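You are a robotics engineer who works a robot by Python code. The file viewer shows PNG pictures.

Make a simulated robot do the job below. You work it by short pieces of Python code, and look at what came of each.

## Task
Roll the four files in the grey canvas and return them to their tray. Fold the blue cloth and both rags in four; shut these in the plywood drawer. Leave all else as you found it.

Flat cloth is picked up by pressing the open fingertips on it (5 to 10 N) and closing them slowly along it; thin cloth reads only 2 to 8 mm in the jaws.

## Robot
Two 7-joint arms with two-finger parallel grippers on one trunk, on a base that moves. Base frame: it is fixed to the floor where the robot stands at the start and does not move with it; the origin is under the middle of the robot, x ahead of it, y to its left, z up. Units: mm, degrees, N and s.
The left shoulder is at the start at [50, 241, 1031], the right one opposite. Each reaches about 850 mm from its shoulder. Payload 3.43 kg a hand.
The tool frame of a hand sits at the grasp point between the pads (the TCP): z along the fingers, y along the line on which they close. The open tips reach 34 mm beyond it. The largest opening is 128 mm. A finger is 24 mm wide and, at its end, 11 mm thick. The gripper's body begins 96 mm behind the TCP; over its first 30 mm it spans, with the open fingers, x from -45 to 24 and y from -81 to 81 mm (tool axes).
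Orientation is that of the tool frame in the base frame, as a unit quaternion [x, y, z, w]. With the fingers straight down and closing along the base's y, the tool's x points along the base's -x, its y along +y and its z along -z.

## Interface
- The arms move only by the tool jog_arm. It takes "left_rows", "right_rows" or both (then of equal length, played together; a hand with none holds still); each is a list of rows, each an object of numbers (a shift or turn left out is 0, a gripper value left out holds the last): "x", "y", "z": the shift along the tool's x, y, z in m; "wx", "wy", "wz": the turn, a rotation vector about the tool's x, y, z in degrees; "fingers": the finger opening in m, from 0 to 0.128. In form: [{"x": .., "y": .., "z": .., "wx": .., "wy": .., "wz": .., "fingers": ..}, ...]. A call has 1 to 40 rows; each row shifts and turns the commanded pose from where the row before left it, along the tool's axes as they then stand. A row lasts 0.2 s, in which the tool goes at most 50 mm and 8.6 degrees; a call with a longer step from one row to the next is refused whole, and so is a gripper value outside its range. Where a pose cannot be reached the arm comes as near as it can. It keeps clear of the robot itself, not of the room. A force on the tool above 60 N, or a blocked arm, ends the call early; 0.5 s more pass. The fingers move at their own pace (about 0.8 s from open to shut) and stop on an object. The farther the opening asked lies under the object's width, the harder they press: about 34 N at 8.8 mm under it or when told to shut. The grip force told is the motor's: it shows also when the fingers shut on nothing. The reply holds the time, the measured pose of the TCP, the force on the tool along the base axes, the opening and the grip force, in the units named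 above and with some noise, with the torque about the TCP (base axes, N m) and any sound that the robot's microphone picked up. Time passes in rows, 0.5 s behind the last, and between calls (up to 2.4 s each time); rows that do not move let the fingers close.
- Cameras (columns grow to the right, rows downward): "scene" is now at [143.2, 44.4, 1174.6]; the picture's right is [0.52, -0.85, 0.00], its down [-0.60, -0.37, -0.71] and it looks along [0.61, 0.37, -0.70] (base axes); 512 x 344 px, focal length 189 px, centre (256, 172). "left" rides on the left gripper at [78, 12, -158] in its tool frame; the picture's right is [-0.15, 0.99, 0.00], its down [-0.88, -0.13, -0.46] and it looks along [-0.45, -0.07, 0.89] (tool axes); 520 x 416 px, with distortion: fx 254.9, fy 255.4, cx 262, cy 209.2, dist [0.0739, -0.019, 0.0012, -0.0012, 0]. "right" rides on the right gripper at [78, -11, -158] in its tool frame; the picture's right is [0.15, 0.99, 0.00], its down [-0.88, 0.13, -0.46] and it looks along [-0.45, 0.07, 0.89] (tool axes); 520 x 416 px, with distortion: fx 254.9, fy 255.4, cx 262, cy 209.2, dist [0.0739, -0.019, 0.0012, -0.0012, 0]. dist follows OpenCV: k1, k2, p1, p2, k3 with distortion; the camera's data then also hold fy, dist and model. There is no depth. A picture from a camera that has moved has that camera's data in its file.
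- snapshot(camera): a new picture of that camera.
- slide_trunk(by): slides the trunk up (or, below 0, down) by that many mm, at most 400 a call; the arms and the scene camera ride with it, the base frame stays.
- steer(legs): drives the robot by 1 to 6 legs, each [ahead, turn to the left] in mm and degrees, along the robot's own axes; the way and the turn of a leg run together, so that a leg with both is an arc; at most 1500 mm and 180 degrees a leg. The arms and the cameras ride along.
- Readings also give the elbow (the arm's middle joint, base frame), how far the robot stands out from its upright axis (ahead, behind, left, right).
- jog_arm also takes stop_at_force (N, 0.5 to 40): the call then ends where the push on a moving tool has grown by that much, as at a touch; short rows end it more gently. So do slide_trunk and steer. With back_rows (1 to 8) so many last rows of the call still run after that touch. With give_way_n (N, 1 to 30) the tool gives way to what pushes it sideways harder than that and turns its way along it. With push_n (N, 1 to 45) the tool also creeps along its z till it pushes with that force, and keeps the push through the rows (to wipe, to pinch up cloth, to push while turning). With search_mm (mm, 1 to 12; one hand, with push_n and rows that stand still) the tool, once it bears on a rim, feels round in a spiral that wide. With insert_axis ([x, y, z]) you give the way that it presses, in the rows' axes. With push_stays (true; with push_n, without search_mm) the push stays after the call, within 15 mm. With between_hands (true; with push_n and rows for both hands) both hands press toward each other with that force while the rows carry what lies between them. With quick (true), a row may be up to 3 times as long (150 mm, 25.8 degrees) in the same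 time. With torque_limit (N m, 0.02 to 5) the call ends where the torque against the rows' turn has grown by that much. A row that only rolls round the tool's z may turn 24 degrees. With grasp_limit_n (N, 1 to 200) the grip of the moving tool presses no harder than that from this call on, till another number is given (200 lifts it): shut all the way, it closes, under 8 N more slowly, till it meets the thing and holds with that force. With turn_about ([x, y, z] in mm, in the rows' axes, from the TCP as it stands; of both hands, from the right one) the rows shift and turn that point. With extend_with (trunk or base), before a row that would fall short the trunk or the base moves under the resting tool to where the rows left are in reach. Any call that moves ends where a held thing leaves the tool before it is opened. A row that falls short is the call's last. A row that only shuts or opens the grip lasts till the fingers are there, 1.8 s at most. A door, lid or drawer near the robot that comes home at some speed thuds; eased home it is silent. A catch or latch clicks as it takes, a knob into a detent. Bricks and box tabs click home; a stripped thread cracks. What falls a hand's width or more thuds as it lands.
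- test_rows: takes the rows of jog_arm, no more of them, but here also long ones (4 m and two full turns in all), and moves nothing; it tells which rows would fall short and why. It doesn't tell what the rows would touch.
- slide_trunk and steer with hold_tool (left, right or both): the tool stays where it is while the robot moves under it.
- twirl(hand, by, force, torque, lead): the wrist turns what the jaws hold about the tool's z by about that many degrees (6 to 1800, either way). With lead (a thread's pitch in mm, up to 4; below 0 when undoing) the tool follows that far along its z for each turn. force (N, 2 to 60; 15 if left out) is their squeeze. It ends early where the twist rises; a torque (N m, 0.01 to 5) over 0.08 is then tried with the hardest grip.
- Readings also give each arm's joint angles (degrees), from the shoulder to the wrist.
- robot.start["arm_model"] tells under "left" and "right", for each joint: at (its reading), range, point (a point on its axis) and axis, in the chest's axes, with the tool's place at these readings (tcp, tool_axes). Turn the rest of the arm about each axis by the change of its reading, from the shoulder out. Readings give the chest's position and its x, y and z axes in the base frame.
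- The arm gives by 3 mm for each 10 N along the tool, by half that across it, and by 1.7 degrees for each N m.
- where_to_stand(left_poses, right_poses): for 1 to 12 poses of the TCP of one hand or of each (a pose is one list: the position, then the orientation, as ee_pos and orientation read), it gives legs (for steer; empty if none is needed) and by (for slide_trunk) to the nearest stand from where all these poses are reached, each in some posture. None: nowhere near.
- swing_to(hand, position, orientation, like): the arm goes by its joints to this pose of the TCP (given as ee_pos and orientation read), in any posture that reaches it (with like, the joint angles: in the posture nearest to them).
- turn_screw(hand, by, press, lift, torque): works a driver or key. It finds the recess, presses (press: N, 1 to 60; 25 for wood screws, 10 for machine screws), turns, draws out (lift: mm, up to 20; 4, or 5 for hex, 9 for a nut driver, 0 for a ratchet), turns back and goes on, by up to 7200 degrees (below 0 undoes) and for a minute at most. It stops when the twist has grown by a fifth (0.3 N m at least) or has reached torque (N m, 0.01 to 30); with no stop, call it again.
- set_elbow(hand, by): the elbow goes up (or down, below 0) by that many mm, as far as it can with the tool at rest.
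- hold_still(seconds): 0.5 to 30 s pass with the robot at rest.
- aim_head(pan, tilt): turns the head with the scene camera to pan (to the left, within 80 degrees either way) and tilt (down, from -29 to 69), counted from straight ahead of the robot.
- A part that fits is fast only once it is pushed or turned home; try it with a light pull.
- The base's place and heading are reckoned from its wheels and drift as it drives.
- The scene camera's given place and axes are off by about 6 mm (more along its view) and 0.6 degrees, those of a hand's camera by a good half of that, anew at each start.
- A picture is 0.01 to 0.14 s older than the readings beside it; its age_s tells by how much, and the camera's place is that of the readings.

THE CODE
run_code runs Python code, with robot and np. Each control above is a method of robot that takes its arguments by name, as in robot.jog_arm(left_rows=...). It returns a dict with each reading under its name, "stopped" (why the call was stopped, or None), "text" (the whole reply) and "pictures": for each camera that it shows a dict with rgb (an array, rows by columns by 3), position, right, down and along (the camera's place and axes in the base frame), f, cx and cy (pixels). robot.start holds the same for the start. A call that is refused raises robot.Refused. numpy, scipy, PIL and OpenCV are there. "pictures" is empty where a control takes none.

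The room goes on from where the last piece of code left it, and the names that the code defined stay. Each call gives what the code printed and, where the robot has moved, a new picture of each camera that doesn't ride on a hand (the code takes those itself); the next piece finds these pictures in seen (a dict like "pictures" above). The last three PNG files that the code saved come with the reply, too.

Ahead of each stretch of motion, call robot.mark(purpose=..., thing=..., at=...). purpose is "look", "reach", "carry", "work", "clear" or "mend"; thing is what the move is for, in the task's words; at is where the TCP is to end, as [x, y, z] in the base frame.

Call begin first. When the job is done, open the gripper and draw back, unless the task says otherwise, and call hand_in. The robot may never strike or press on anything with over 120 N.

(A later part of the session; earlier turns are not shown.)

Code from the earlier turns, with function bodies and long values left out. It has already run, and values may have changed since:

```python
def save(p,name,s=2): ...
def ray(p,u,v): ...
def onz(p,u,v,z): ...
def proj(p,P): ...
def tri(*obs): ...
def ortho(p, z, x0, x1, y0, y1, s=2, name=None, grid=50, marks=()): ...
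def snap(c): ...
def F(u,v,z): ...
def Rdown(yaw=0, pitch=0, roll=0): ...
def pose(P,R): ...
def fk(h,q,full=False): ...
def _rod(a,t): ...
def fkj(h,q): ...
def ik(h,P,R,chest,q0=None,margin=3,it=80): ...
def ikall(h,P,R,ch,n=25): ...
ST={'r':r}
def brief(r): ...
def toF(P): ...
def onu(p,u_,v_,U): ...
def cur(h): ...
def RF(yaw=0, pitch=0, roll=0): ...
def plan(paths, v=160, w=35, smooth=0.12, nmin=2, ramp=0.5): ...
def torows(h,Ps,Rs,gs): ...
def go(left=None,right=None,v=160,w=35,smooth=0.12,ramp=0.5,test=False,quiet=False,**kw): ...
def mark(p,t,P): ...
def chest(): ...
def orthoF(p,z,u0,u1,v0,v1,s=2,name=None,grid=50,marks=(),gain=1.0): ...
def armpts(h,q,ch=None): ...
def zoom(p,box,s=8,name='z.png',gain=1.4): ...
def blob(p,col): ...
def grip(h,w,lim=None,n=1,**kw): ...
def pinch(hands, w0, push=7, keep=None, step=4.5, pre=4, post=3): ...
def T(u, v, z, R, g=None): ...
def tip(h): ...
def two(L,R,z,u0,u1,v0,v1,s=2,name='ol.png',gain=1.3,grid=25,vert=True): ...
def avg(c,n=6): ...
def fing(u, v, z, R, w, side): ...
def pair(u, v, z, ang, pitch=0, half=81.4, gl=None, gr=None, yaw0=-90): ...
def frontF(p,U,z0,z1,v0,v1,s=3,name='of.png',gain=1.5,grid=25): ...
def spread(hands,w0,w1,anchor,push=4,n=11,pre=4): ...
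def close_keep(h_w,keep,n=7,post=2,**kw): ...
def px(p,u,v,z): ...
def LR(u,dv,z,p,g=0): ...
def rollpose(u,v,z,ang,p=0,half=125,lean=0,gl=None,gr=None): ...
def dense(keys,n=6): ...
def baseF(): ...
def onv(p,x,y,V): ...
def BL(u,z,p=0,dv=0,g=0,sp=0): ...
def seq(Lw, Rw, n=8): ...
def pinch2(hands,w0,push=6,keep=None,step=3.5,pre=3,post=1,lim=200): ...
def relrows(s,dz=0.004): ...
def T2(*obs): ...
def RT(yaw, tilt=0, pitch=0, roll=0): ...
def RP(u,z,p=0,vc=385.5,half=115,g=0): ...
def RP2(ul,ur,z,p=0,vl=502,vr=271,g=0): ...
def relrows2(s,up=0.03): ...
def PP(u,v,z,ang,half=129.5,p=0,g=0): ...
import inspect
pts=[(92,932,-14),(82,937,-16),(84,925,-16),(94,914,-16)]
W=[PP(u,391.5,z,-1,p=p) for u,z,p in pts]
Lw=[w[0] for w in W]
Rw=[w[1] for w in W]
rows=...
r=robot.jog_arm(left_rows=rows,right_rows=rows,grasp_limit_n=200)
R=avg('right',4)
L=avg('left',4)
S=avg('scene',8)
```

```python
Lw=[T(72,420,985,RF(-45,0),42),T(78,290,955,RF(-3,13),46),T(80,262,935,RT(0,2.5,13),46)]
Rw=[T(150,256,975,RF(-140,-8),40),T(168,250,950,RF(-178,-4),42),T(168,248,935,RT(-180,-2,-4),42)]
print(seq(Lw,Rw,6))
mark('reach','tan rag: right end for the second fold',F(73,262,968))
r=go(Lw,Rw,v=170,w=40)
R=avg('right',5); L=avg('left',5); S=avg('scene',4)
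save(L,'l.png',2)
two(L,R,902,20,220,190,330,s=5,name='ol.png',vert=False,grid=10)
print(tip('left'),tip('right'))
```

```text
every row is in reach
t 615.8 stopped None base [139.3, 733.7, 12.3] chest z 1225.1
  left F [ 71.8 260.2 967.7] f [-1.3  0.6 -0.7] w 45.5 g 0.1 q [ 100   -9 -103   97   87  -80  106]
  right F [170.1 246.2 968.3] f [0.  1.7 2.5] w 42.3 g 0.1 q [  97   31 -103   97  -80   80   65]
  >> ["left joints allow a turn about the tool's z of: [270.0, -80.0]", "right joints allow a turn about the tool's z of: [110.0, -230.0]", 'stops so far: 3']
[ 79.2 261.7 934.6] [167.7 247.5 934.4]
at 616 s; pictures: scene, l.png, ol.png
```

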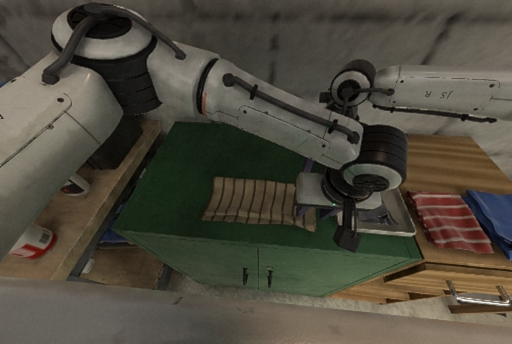

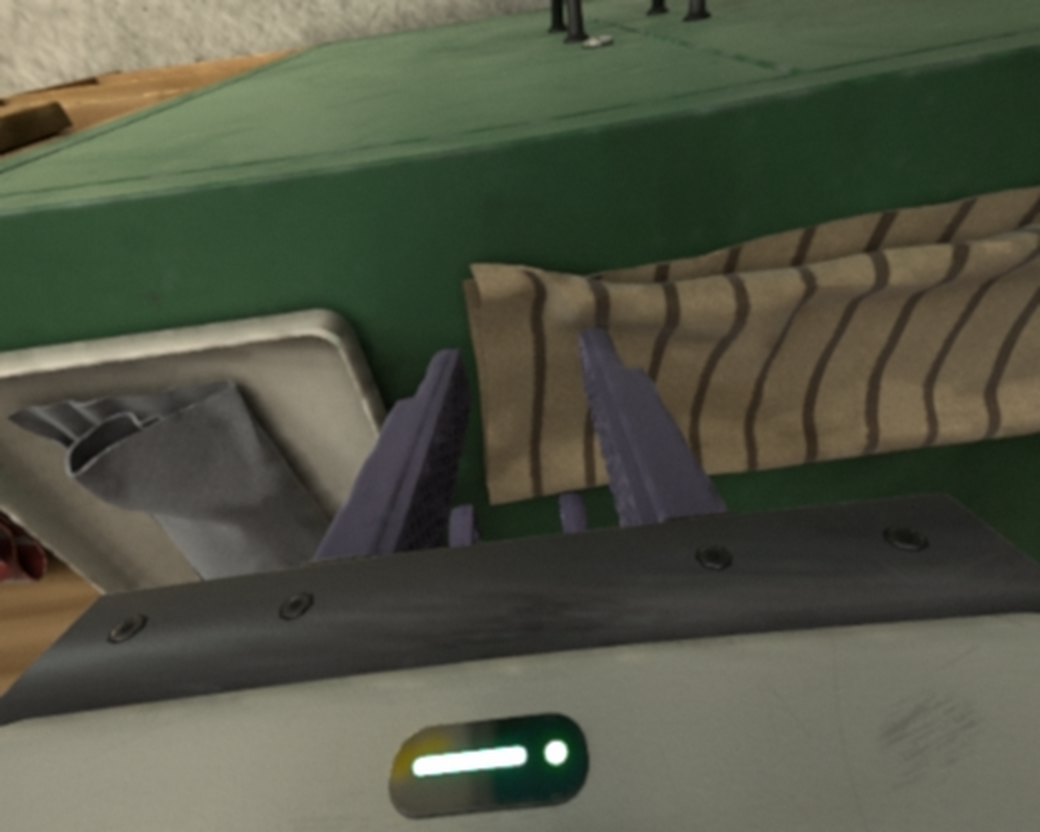

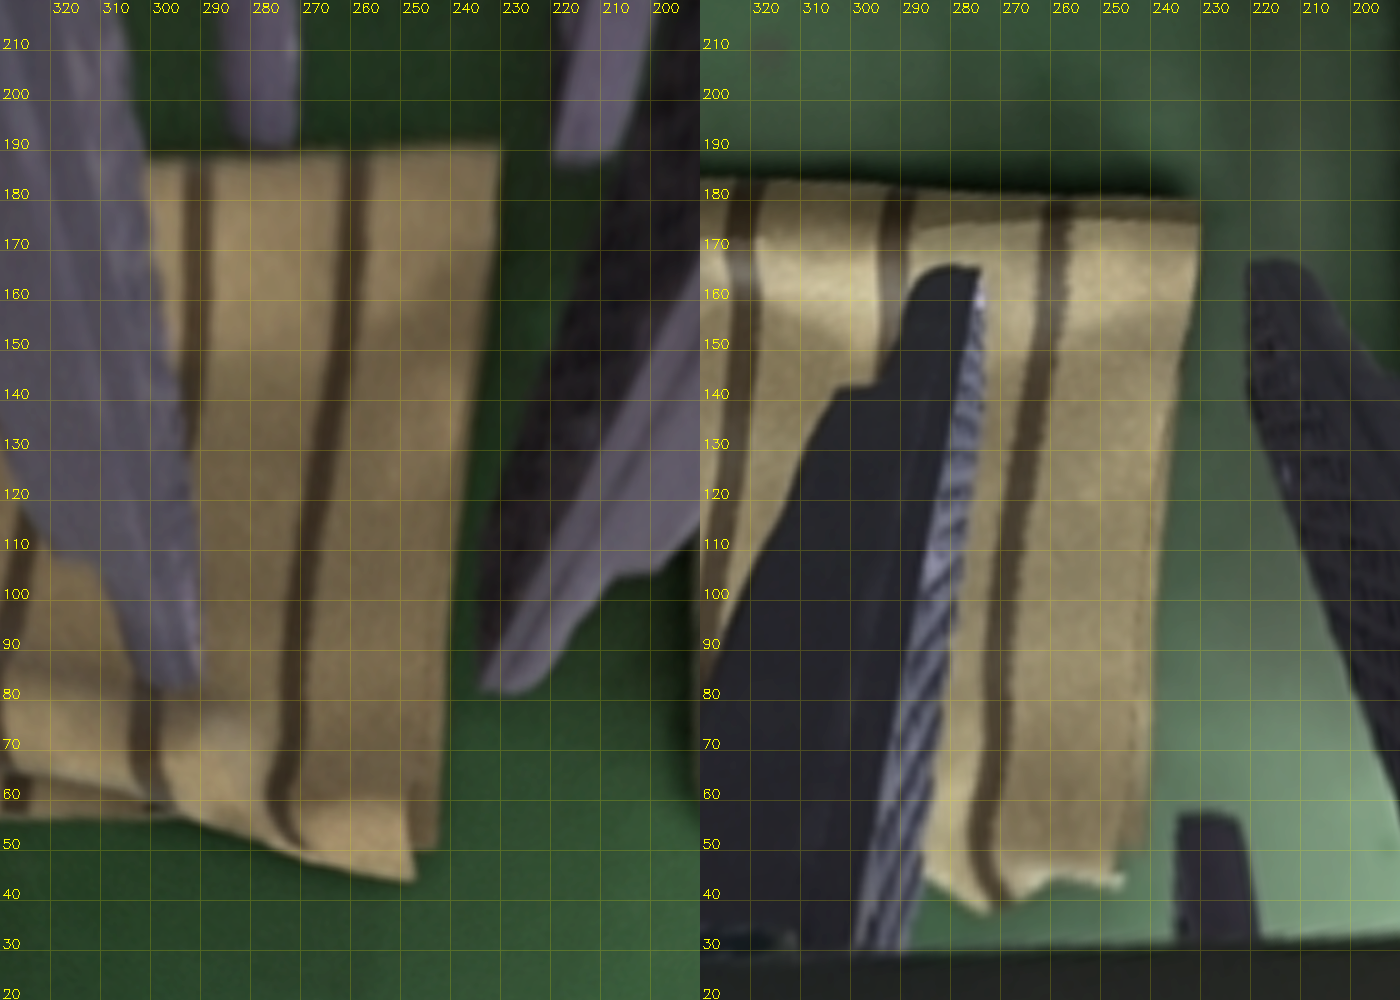

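```python
Lw=[T(74,267,918,RT(0,2.5,13),46),T(73,267.3,908,RT(0,2.5,13),46)]
Rw=[T(166,256,918,RT(-180,-2,-4),46),T(166,257,906.5,RT(-180,-2,-4),46)]
mark('reach','tan rag: right end for the second fold',F(66,266,938))
r=go(Lw,Rw,v=50,quiet=True)
print(tip('left'),tip('right'))
r=pinch2(['left','right'],46,push=8,keep={'left':1,'right':-1},pre=4)
R=avg('right',4); L=avg('left',4)
save(L,'l.png',2); save(R,'r.png',2)
print(tip('left'),tip('right'))
```

```text
[ 73.2 267.4 908. ] [166.1 257.  906.4]
t 626.2 stopped None base [139.3, 733.7, 12.3] chest z 1225.0
  left F [ 67.8 285.9 938. ] f [ 2.6 -0.5  8.5] w 3.8 g 34.1 q [  99   -6 -107  103   82  -77  110]
  right F [167.5 277.1 936.5] f [-3.1 -2.   8.3] w 3.5 g 9.4 q [  94   26 -105   94  -82   76   67]
  >> ["left joints allow a turn about the tool's z of: [280.0, -60.0]", "right joints allow a turn about the tool's z of: [120.0, -240.0]", 'stops so far: 3']
[ 75.8 287.3 905. ] [165.  278.2 902.6]
at 626 s; pictures: scene, l.png, r.png
```

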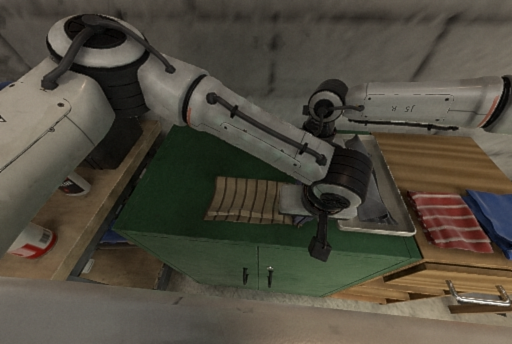

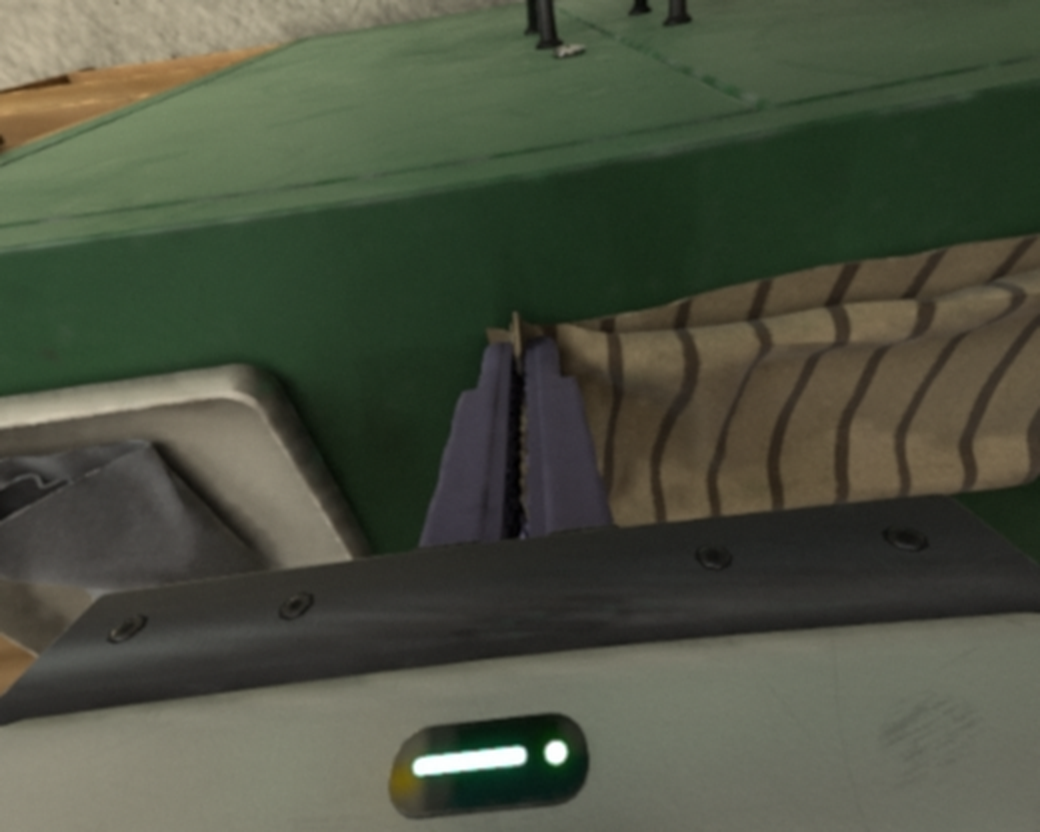

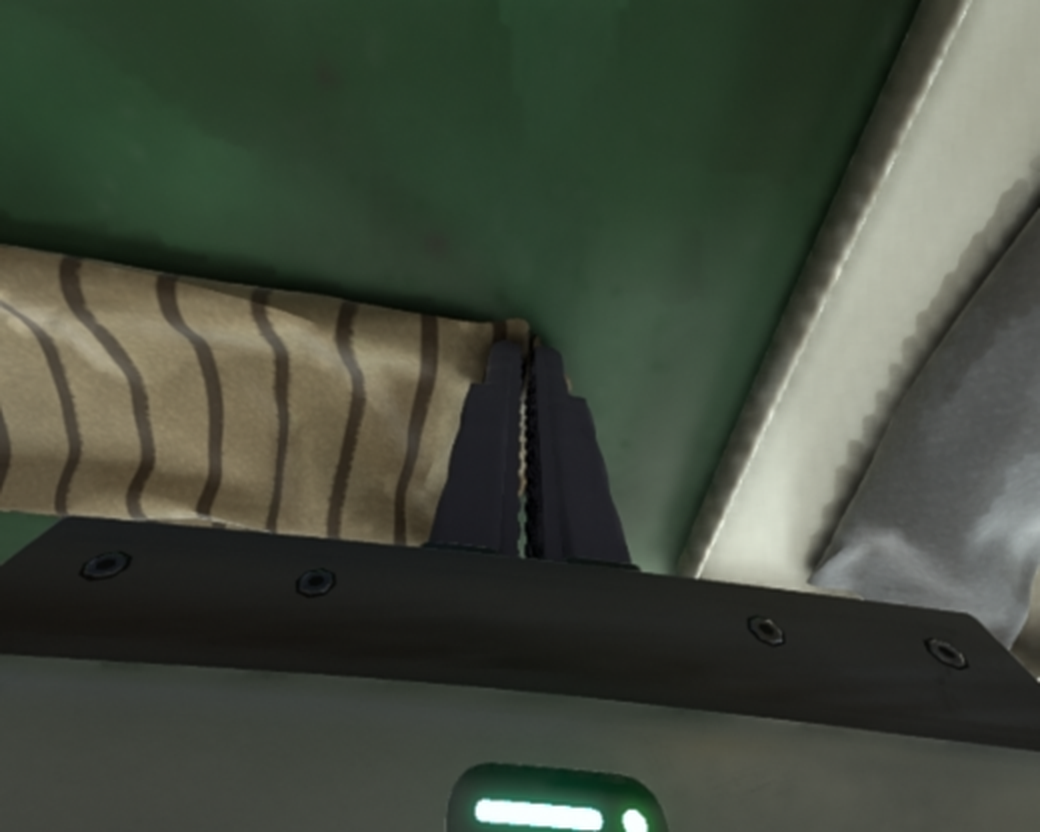

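```python
mark('work','tan rag: second fold',F(70,490,948))
r=robot.jog_arm(left_rows=[{'fingers':0.}],right_rows=[{'fingers':0.}],grasp_limit_n=30); brief(r)
pl=[(300,922,1),(342,960,2),(392,997,4),(445,966,8),(485,930,11),(497,917,12)]
Lw=[T(76,v,z,RF(0,13,ro)) for v,z,ro in pl]
Rw=[T(165,v-9.5,z-2,RF(-180,-4,ro)) for v,z,ro in pl]
print(seq(Lw,Rw,4))
if min(r['left_grip_force'],r['right_grip_force'])>20:
    r=go(Lw,Rw,v=110)
    R=avg('right',4); L=avg('left',4); S=avg('scene',4)
    save(L,'l.png',2); save(R,'r.png',2)
    two(L,R,904,20,220,350,580,s=3,name='ol.png',vert=False,grid=25)
    print(tip('left'),tip('right'))
```

```text
t 626.8 stopped None base [139.3, 733.8, 12.3] chest z 1225.0
  left F [ 67.8 285.9 938. ] f [ 2.4 -0.6  8.5] w 3.8 g 34.2 q [  99   -6 -107  103   82  -77  110]
  right F [167.5 277.3 936.5] f [-3.2 -1.4  6.4] w 2.8 g 34.1 q [  94   26 -105   94  -82   76   67]
  >> ["left joints allow a turn about the tool's z of: [280.0, -60.0]", "right joints allow a turn about the tool's z of: [120.0, -240.0]", 'stops so far: 3']
every row is in reach
t 630.2 stopped None base [139.3, 733.7, 12.3] chest z 1225.2
  left F [ 68.3 490.6 947.2] f [-0.9 -1.3  3.8] w 3.8 g 34.1 q [ 104   25 -115  128   79  -82  105]
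  right F [166.6 480.6 947.2] f [-0.3  0.3  3.4] w 2.8 g 34.4 q [ 90  -2 -99  71 -80  71  72]
  >> ["left joints allow a turn about the tool's z of: [280.0, -70.0]", "right joints allow a turn about the tool's z of: [100.0, -240.0]", 'stops so far: 3']
[ 75.6 497.7 914.7] [164.3 487.6 914. ]
at 630 s; pictures: scene, l.png, r.png, ol.png
```

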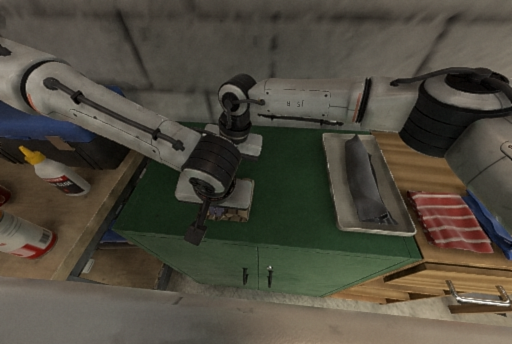

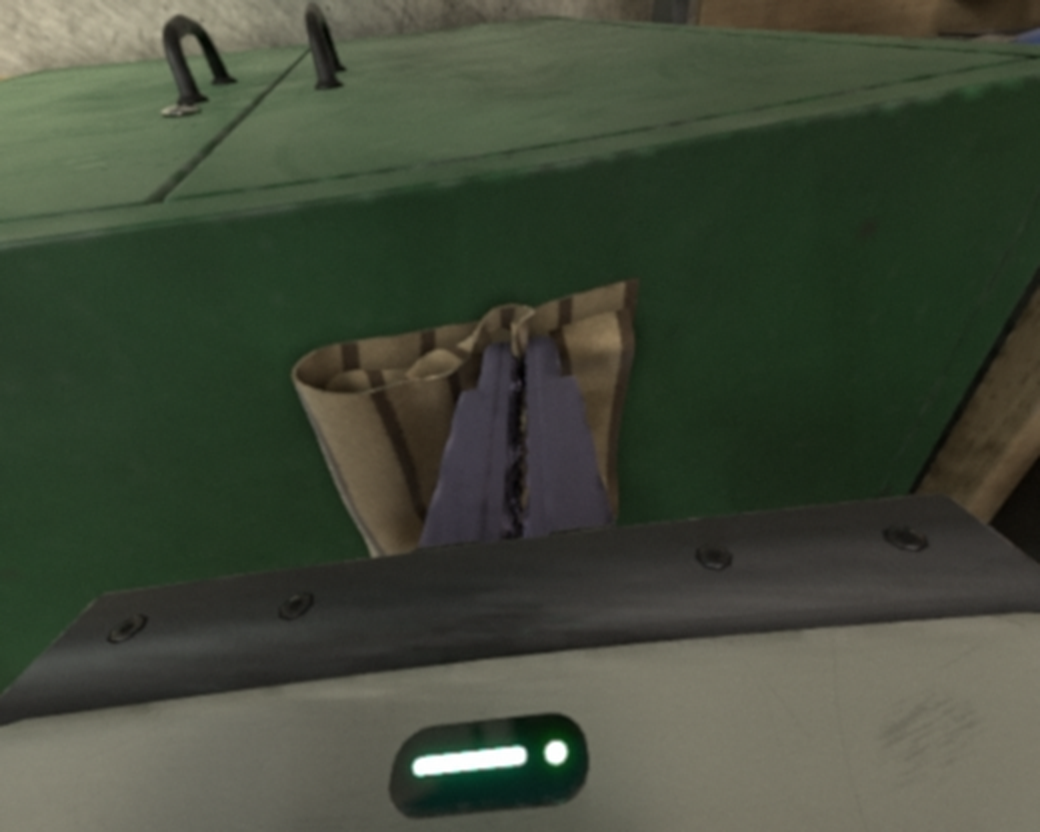

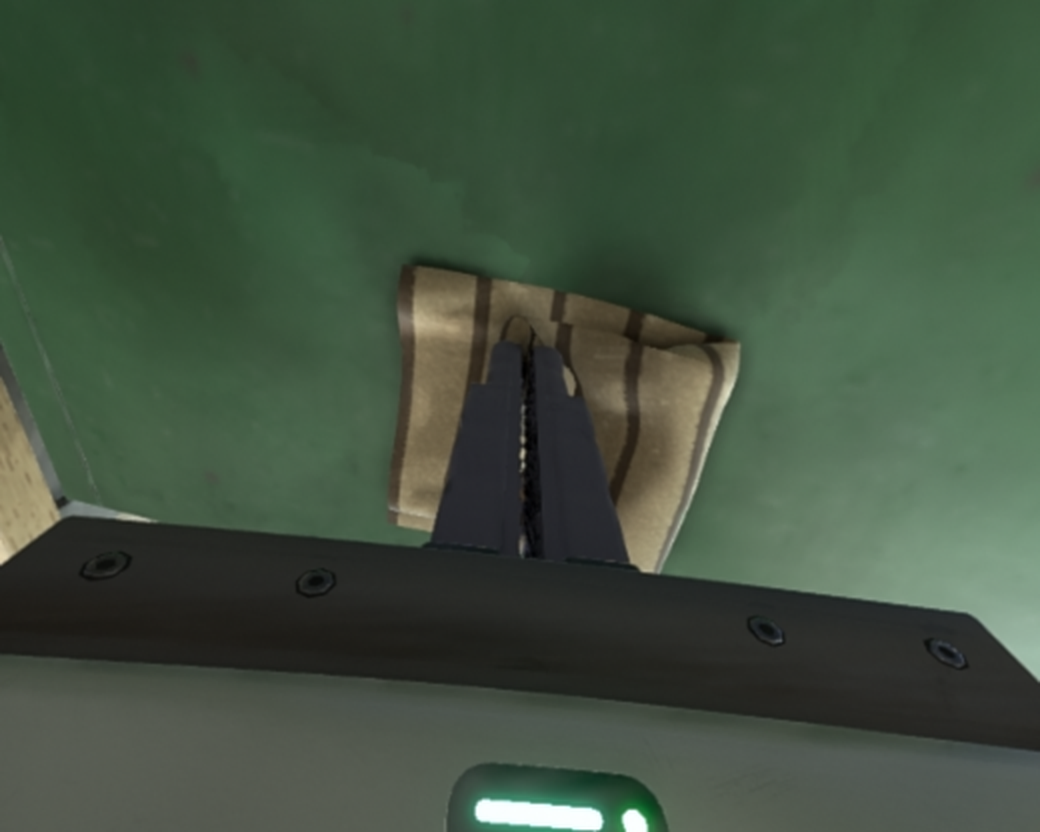

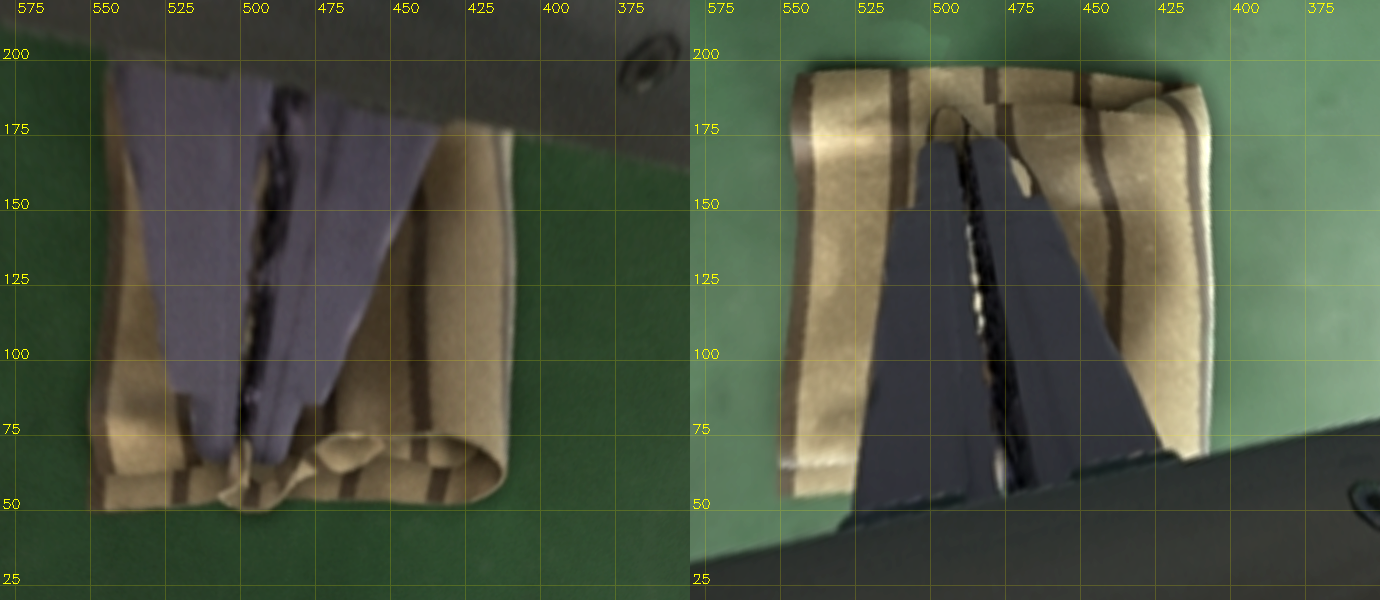

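```python
mark('clear','tan rag',F(70,495,1010))
r=robot.jog_arm(left_rows=relrows2(1,0.045),right_rows=relrows2(-1,0.045),grasp_limit_n=200); brief(r)
R=avg('right',4); L=avg('left',4); S=avg('scene',4)
save(L,'l.png',2); save(R,'r.png',2)
two(L,R,906,20,230,370,600,s=3,name='ol.png',vert=False,grid=25)
print(tip('left'),tip('right'))
```

```text
t 632.3 stopped None base [139.3, 733.8, 12.3] chest z 1225.0
  left F [  53.9  498.1 1010.6] f [-1.2 -1.  -1.3] w 35.0 g 0.0 q [ 112   28 -108  132   90  -87  102]
  right F [ 171.5  487.4 1013.8] f [ 0.  -0.1 -0.6] w 35.0 g 0.1 q [ 96  -3 -94  69 -75  78  72]
  >> ["left joints allow a turn about the tool's z of: [270.0, -70.0]", "right joints allow a turn about the tool's z of: [100.0, -240.0]", 'stops so far: 3']
[ 61.1 505.3 978.2] [169.2 494.4 980.6]
at 632 s; pictures: scene, l.png, r.png, ol.png
```

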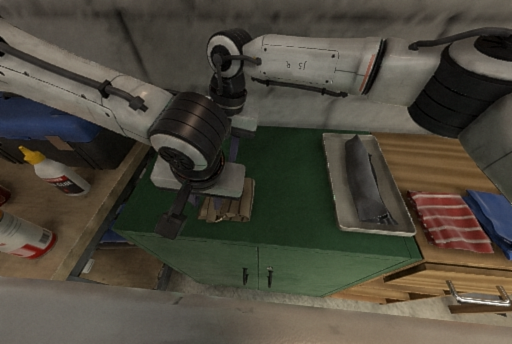

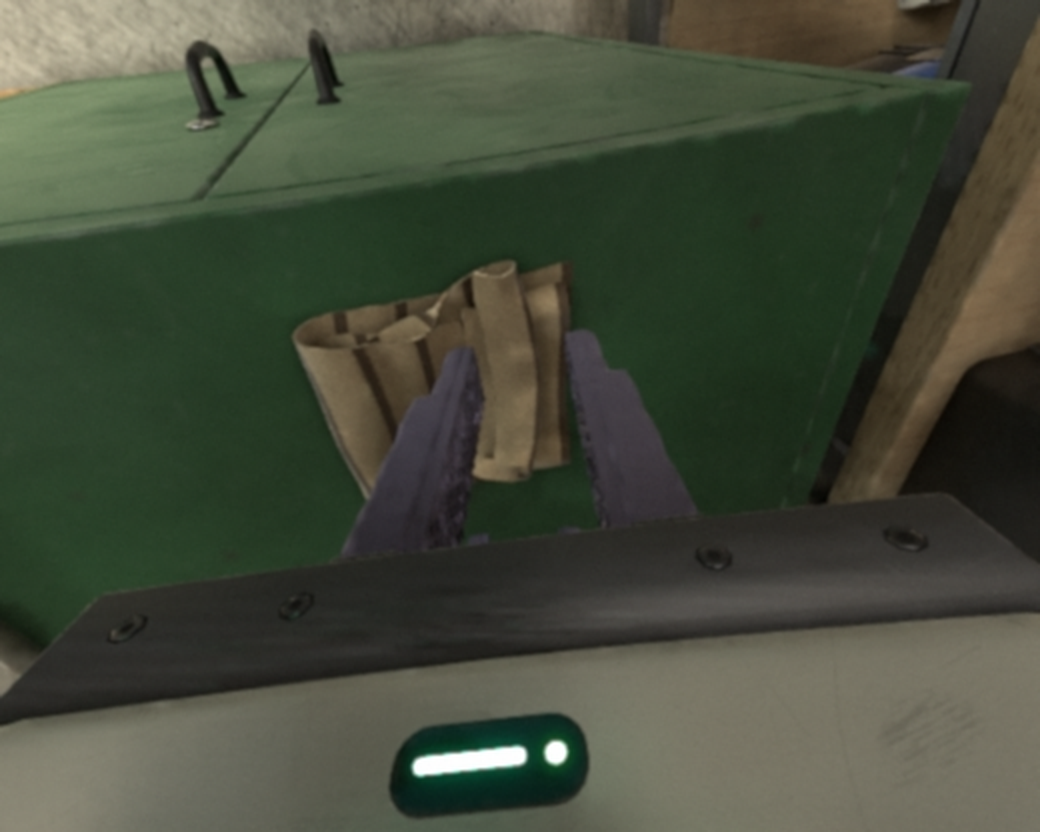

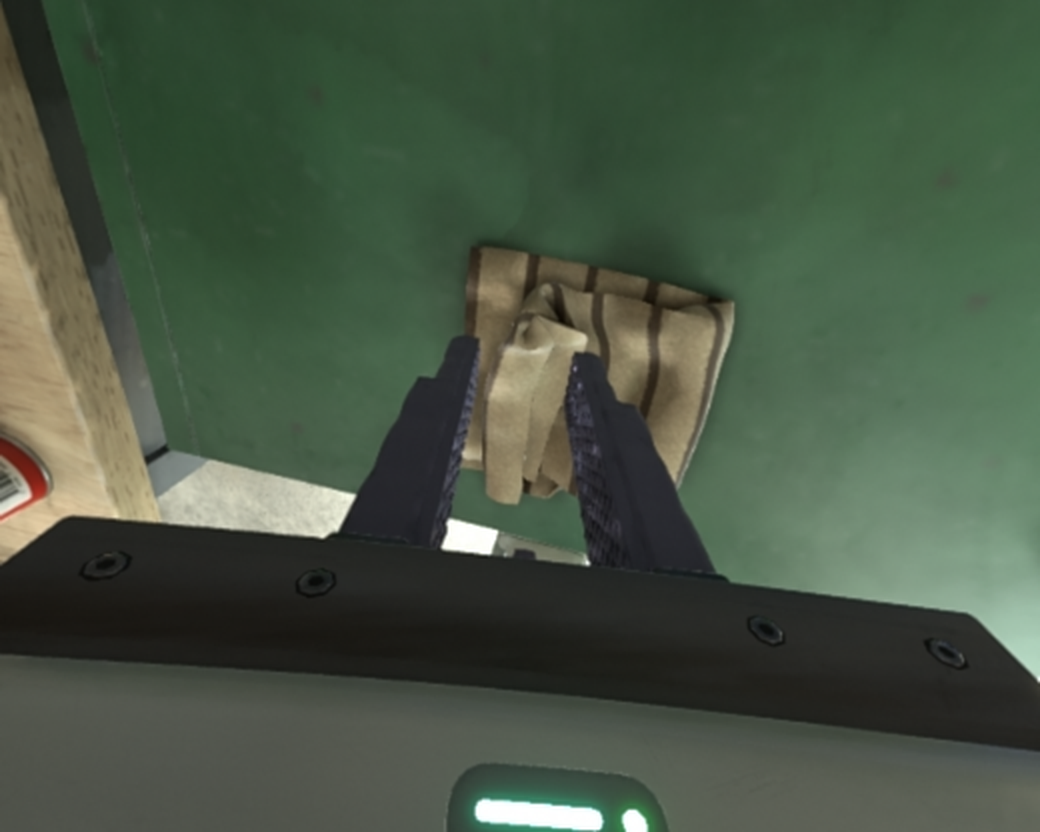

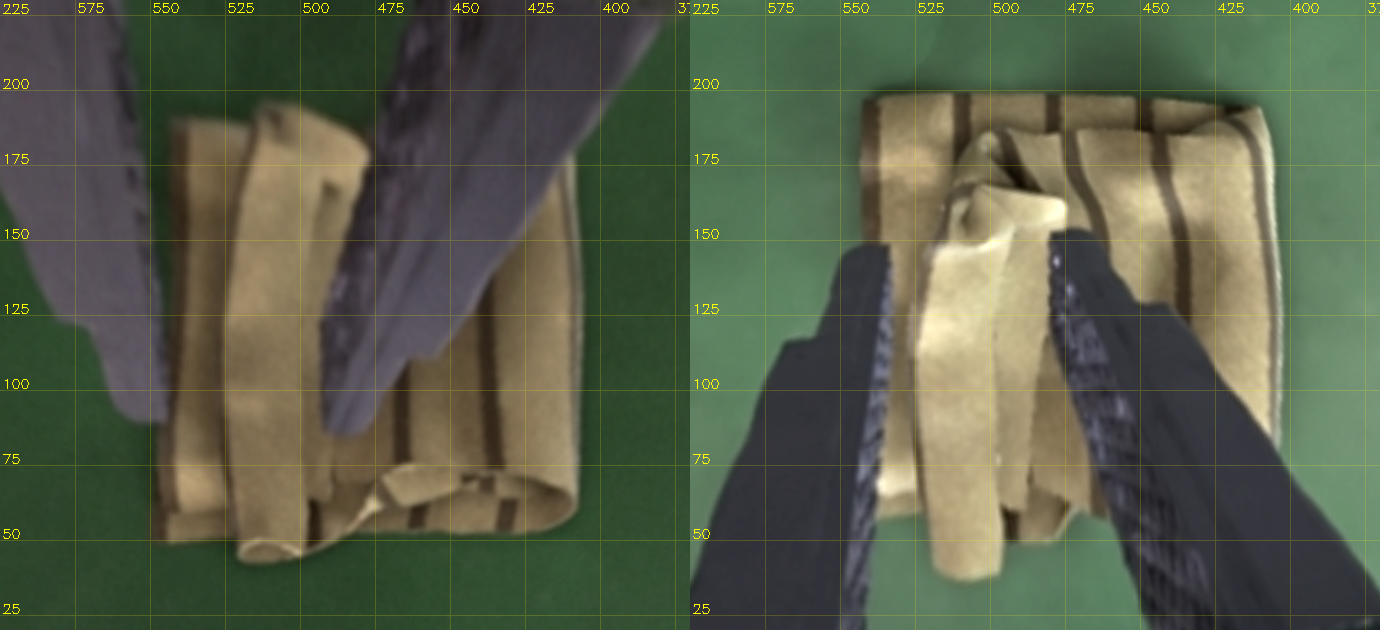

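```python
Lw=[T(35,560,1020,RF(0,13,4),35),T(0,630,1040,RF(0,13,0),35)]
Rw=[T(130,330,1015,RF(-165,0,4),36),T(20,60,1020,RF(-125,8,0),44),T(-85,-120,950,RF(-90,18,0),50)]
print(seq(None,Rw,6)); print(seq(Lw,None,4))
mark('reach','plywood drawer: handle',F(-95,-120,982))
r=go(Lw,Rw,v=230,w=40)
mark('look','plywood drawer',F(-95,-120,982))
r=robot.aim_head(pan=-50,tilt=55); brief(r)
S=avg('scene',5); R=avg('right',5)
save(S,'s.png',2); save(R,'r.png',2)
print(tip('left'),tip('right')); print(r['text'])
```

```text
right hand would fall short: row 13, 14, 15, 16, 17, 18 (row 13: joint 4 at its end (1 is at the shoulder); short by 33.0 mm and 5.0 degrees; another posture of the arm reaches the last pose; with extend_with the robot looks for a place from which the rows are in reach)
left hand would fall short: row 4, 5, 6, 7, 8 (row 4: joint 4 at its end (1 is at the shoulder); short by 4.0 mm and 0.0 degrees; the last pose is in reach with the trunk moved by -100.0 mm; with extend_with the robot looks for a place from which the rows are in reach)
Traceback (most recent call last):
  File "code170", line 5, in <module>
    r=go(Lw,Rw,v=230,w=40)
  File "code11", line 48, in go
    pl=plan(paths,v,w,smooth,ramp=ramp); rows={h+'_rows':torows(h,*pl[h]) for h in pl}
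  File "code11", line 25, in plan
    fine=np.linspace(0,T,401); PP=np.stack([np.interp(fine,tk,[x[0][k] for x in L]) for k in range(3)],1)
                                            ~~~~~~~~~^^^^^^^^^^^^^^^^^^^^^^^^^^^^^^
ValueError: fp and xp are not of the same length.
at 632 s; pictures: scene
```

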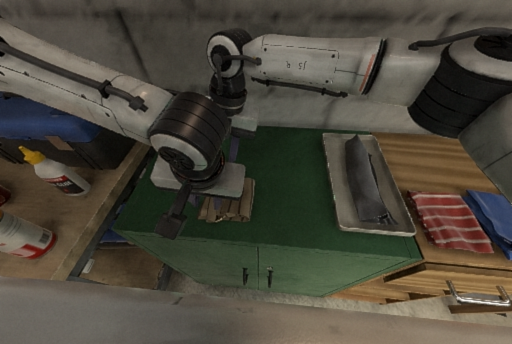

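```python
Lw=[T(75,550,1000,RF(0,10,6),35),T(90,600,1015,RF(0,6,2),35),T(95,630,1020,RF(0,4,0),35),T(95,635,1020,RF(0,4,0),35)]
Rw=[T(150,300,1005,RF(-165,0,4),36),T(125,40,1005,RF(-135,4,0),42),T(50,-140,995,RF(-105,12,0),48),T(-75,-170,935,RF(-90,20,0),50)]
print(seq(None,Rw,6)); print(seq(Lw,None,4))
Rw2=Rw+[T(-50,-170,790,RF(-90,22,0),40),T(-200,-170,790,RF(-90,22,0),10),T(-350,-170,790,RF(-90,22,0),10)]
print(seq(None,Rw2,5))
print(ST['r']['text'])
```

```text
every row is in reach
every row is in reach
every row is in reach
time: 632.3
left_ee_pos: [442.4, 937.2, 1010.6]
left_orientation: [-0.116, 0.982, 0.116, 0.097]
left_wrist_force: [-1.2, -1.0, -1.3]
left_torque: [0.25, -0.25, -0.29]
left_gripper_width: 35.0
left_grip_force: 0.0
left_joint angles: [111.6, 28.5, -107.5, 132.4, 89.7, -86.7, 102.4]
left_elbow: [370.0, 1164.0, 1323.0]
right_ee_pos: [559.7, 951.2, 1013.8]
right_orientation: [0.989, 0.102, -0.045, -0.099]
right_wrist_force: [0.0, -0.1, -0.6]
right_torque: [-0.02, -0.02, -0.21]
right_gripper_width: 35.0
right_grip_force: 0.1
right_joint angles: [95.8, -3.2, -94.5, 69.0, -75.4, 77.5, 71.5]
right_elbow: [535.0, 611.0, 1254.0]
left joints allow a turn about the tool's z of: [270.0, -70.0]
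right joints allow a turn about the tool's z of: [100.0, -240.0]
trunk travel left (down, up): [-396.0, 5.0]
robot x, y, heading: [139.3, 733.8, 12.3]
stands out: [570.0, 280.0, 440.0, 300.0]
chest position: [143.1, 733.1, 1225.0]
chest axes: [[0.9767, 0.2147, 0.0], [-0.2147, 0.9767, 0.0], [0.0001, 0.0, 1.0]]
head pan, tilt: [4.9, 51.9]
stops so far: 3
at 632 s; pictures: scene
```

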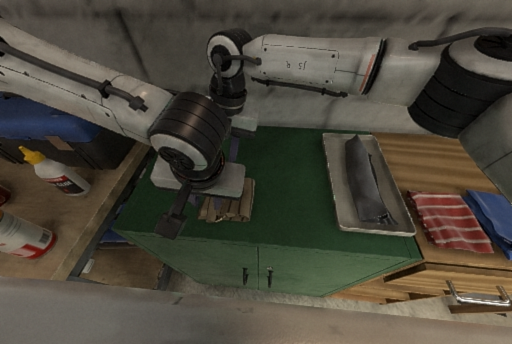

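```python
mark('reach','plywood drawer: handle',F(-87,-170,967))
r=go(Lw,Rw,v=230,w=40)
mark('look','plywood drawer',F(-87,-170,967))
r=robot.aim_head(pan=-50,tilt=55); brief(r)
S=avg('scene',5); R=avg('right',5)
save(S,'s.png',2); save(R,'r.png',2)
print(tip('left'),tip('right'), toF(r['right_elbow']), toF(r['left_elbow']))
```

```text
t 636.6 stopped None base [139.3, 733.8, 12.3] chest z 1224.7
  left F [  92.4  634.7 1054.4] f [-1.7  1.4  0. ] w 35.0 g 0.0 q [ 117   65 -108  125  100  -88   58]
  right F [ -87.  -169.   962.7] f [ 1.2  1.1 -0.6] w 50.8 g 0.0 q [ 106  144 -102  129  -97   77 -103]
  >> ["left joints allow a turn about the tool's z of: [230.0, -110.0]", "right joints allow a turn about the tool's z of: [270.0, -70.0]", 'stops so far: 3']
  ! right off by [-0.6  0.9 -4.2]
t 638.2 stopped None base [139.3, 733.7, 12.3] chest z 1224.7
  left F [  92.5  634.5 1054.3] f [-1.7  1.3  0. ] w 35.0 g 0.1 q [ 117   65 -108  125  100  -88   58]
  right F [ -86.5 -169.3  962.8] f [ 0.3 -0.3  0.3] w 50.8 g 0.1 q [ 106  143 -102  129  -97   77 -103]
  >> ['stops so far: 3']
[  95.   634.5 1020.4] [ -74.8 -169.2  930.9] [-454.5  -83.1 1155. ] [-102.3  876.6 1286. ]
at 638 s; pictures: scene, s.png, r.png
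```

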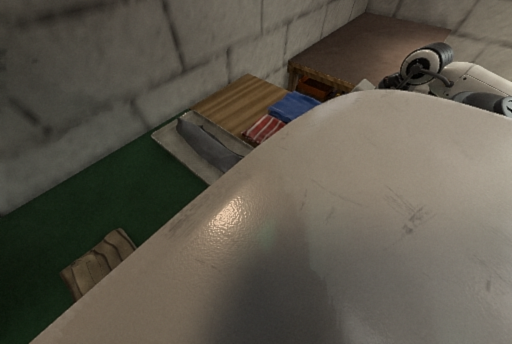

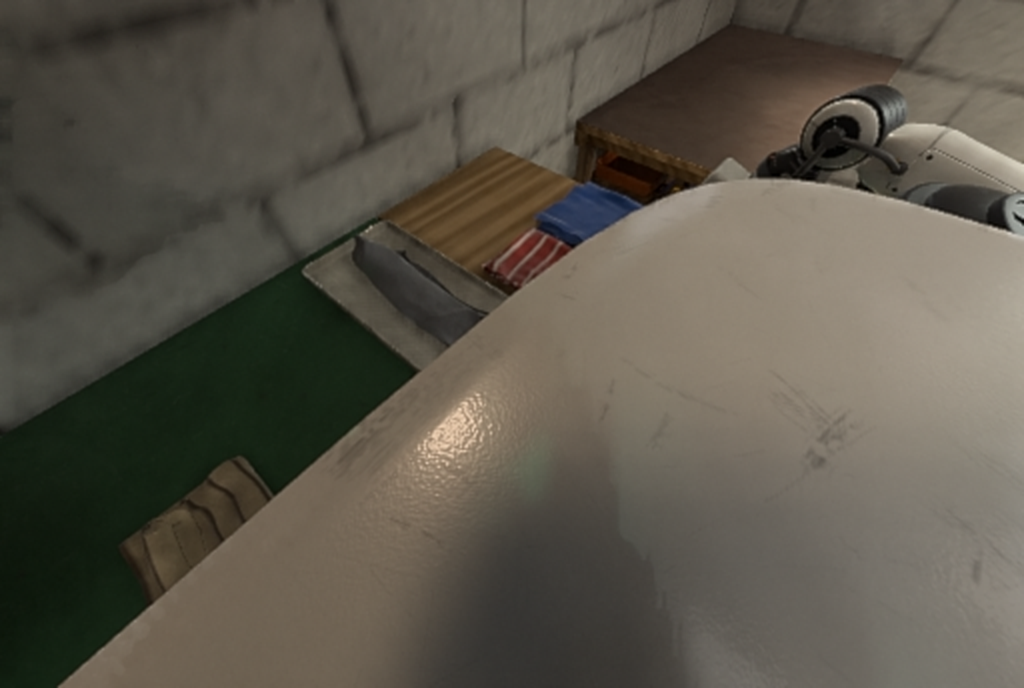

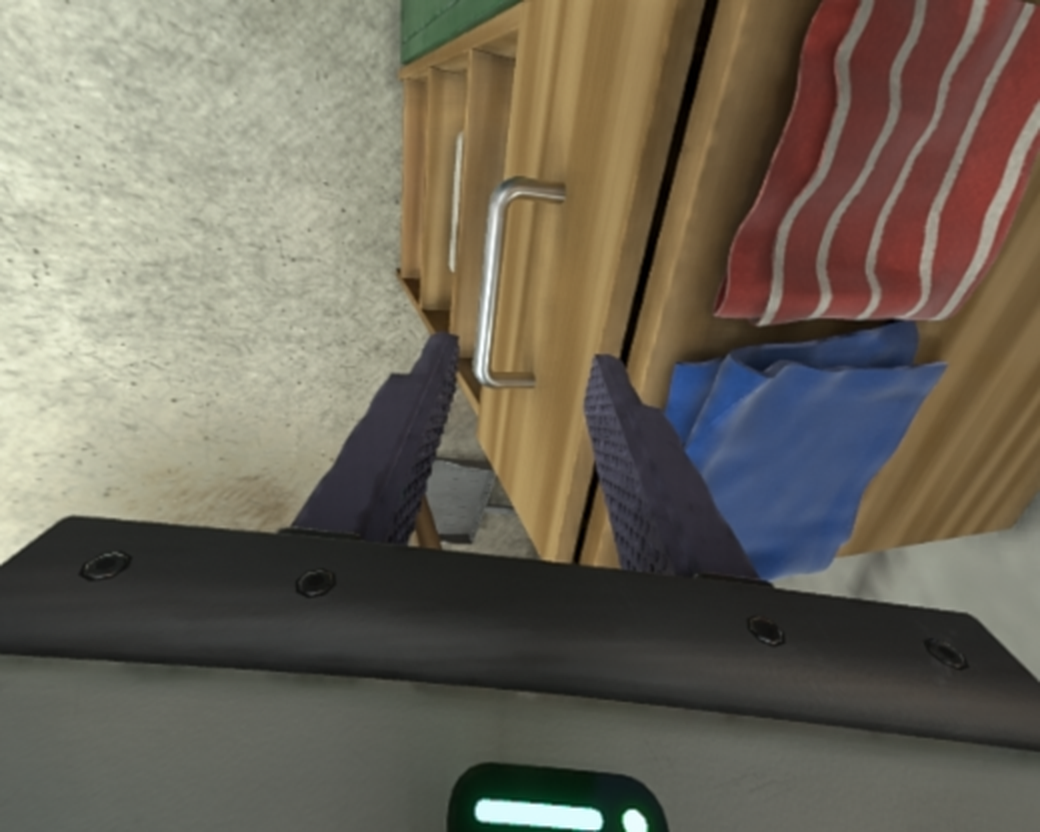

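```python
R1=R
print('start at',toF(np.array([0,0,0.])), 'cam',toF(np.array(R['position'])))
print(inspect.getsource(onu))
for nm,(x,y) in dict(postL=(565,192),postR=(533,381),barL=(499,205),barR=(481,365),topL=(703,0),topR=(622,355),botL=(510,150),botR=(478,440),cornerTR=(575,560)).items():
    print(nm,[toF(onu(R,x/2,y/2,U)).round(0) if False else np.round(onu(R,x/2,y/2,U),0) for U in (-5,-12,-20,-50,-55)])
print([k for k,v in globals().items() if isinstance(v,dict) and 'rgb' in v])
```

```text
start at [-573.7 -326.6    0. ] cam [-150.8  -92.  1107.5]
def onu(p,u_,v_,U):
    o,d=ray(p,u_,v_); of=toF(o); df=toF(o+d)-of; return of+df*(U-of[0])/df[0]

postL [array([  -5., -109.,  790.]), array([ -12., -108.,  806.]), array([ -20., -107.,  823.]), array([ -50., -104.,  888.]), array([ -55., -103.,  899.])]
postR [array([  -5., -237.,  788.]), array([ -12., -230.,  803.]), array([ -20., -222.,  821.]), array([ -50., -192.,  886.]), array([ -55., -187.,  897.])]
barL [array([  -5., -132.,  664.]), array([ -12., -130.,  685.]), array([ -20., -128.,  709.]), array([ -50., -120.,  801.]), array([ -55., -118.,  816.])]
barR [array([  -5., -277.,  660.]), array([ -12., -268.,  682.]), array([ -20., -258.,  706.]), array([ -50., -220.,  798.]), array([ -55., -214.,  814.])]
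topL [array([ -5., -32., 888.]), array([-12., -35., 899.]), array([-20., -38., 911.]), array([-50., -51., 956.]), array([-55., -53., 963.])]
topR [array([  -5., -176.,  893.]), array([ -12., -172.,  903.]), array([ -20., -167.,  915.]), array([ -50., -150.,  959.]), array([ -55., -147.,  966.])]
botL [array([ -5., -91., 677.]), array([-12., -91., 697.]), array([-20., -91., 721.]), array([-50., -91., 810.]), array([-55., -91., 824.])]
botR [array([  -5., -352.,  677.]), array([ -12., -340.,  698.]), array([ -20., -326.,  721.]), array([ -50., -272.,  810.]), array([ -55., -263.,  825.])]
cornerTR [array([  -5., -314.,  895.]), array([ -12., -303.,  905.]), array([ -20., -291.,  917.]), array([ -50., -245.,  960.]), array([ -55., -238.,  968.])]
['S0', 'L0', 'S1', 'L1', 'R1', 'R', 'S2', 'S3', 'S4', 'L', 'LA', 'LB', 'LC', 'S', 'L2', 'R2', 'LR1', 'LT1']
at 638 s; pictures: none, as the robot has not moved
```

```python
mark('reach','plywood drawer: handle',F(-56,-169,817))
r=go(right=[T(-63,-169,845,RF(-90,18,0),32)],v=110)
R2=avg('right',5); save(R2,'r.png',2)
print(tip('right'))
```

```text
t 640.0 stopped None base [139.3, 733.7, 12.3] chest z 1225.4
  left F [  92.4  634.5 1054.3] f [-2.1  1.8  0.3] w 35.0 g 0.0 q [ 117   65 -108  125  100  -88   58]
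  right F [ -74.4 -169.5  877.6] f [-1.2  0.3 -0.5] w 31.8 g 0.0 q [  97  134 -118  123 -105   56  -98]
  >> ["right joints allow a turn about the tool's z of: [280.0, -70.0]", 'stops so far: 3']
[ -63.9 -169.5  845.2]
at 640 s; pictures: scene, r.png
```

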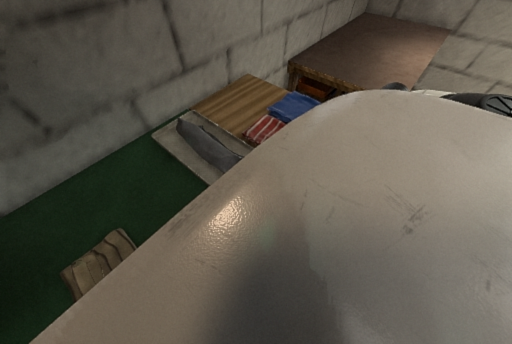

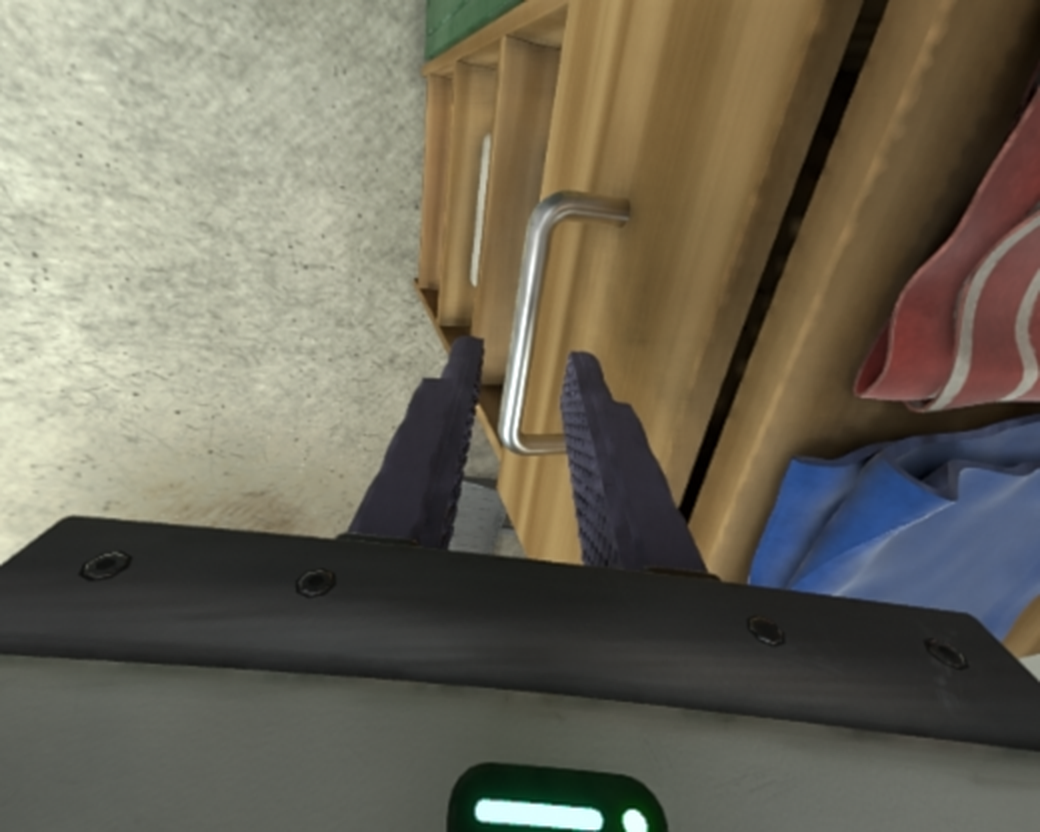

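```python
def t2(a,b): 
    X,e=tri((R1,a[0]/2,a[1]/2),(R2,b[0]/2,b[1]/2)); return toF(X),e
print('postL',t2((565,192),(628,213)))
print('cornerL',t2((507,188),(551,207)))
print('cornerR',t2((484,377),(513,440)))
print('red corner',t2((714,315),(856,395)))
for z in (798,804,810): print(z,[px(R2,x,y,z) for x,y in((538,235),(524,330),(512,420))],[px(R1,x,y,z) for x,y in((497,210),(489,290),(481,365))])
```

```text
postL (array([ -13.7, -108. ,  809.2]), [0.1, 0.1])
cornerL (array([ -45.9, -110.5,  799.3]), [0.1, 0.1])
cornerR (array([ -46.6, -228.4,  799.1]), [0.6, 0.6])
red corner (array([  30.5, -147.8,  909.3]), [0.3, 0.3])
798 [array([ -49.5, -122.7,  798. ]), array([ -49.1, -166.6,  798. ]), array([ -48. , -216.5,  798. ])] [array([ -50. , -122.6,  798. ]), array([ -49.8, -169.3,  798. ]), array([ -49.9, -220.2,  798. ])]
804 [array([ -51.7, -121.9,  804. ]), array([ -51.4, -164.6,  804. ]), array([ -50.2, -213.2,  804. ])] [array([ -52., -122.,  804.]), array([ -51.8, -167.8,  804. ]), array([ -51.8, -217.7,  804. ])]
810 [array([ -53.9, -121.1,  810. ]), array([ -53.6, -162.7,  810. ]), array([ -52.5, -210. ,  810. ])] [array([ -53.9, -121.4,  810. ]), array([ -53.8, -166.3,  810. ]), array([ -53.8, -215.2,  810. ])]
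at 640 s; pictures: none, as the robot has not moved
```

```python
Rh=RF(-90,18,0)
r=go(right=[T(-54,-169,812,Rh,28),T(-44.3,-169,781,Rh,26)],v=70,quiet=True)
print(tip('right'),r['right_wrist_force'])
r=grip('right',0,lim=200)
if 5<r['right_gripper_width']<16:
    mark('work','plywood drawer: pull open',F(-275,-169,813))
    r=go(right=[T(-44.3-220,-169,781,Rh)],v=100,ramp=0.7,give_way_n=8)
R=avg('right',5); save(R,'r.png',2); print(tip('right'),toF(r['right_elbow']))
```

```text
[ -43.8 -168.7  781.1] [-0.2, 2.6, 0.5]
t 642.7 stopped None base [139.3, 733.8, 12.3] chest z 1225.0
  left F [  92.6  634.6 1054.2] f [-2.   1.8  0.2] w 35.0 g 0.1 q [ 117   65 -108  125  100  -88   58]
  right F [ -52.8 -168.6  814.1] f [1.9 1.8 1.8] w 11.5 g 33.5 q [ 103  127 -133  116 -112   47  -92]
  >> ["right joints allow a turn about the tool's z of: [280.0, -90.0]", 'stops so far: 3']
t 646.1 stopped None base [139.3, 733.8, 12.3] chest z 1224.9
  left F [  93.5  635.3 1053.5] f [-1.8  1.8  0.4] w 35.0 g 0.1 q [ 117   65 -108  125  100  -88   58]
  right F [-267.8 -168.2  814.4] f [13.8 10.2  3.2] w 11.5 g 33.5 q [  74  148 -135  113  -67   23 -154]
  >> ["right joints allow a turn about the tool's z of: [360.0, -10.0]", 'stops so far: 3']
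  ! right off by [6.7 2.3 1.1]
[-256.3 -167.6  782.4] [-477.9  -58.7 1282. ]
at 646 s; pictures: scene, r.png
```

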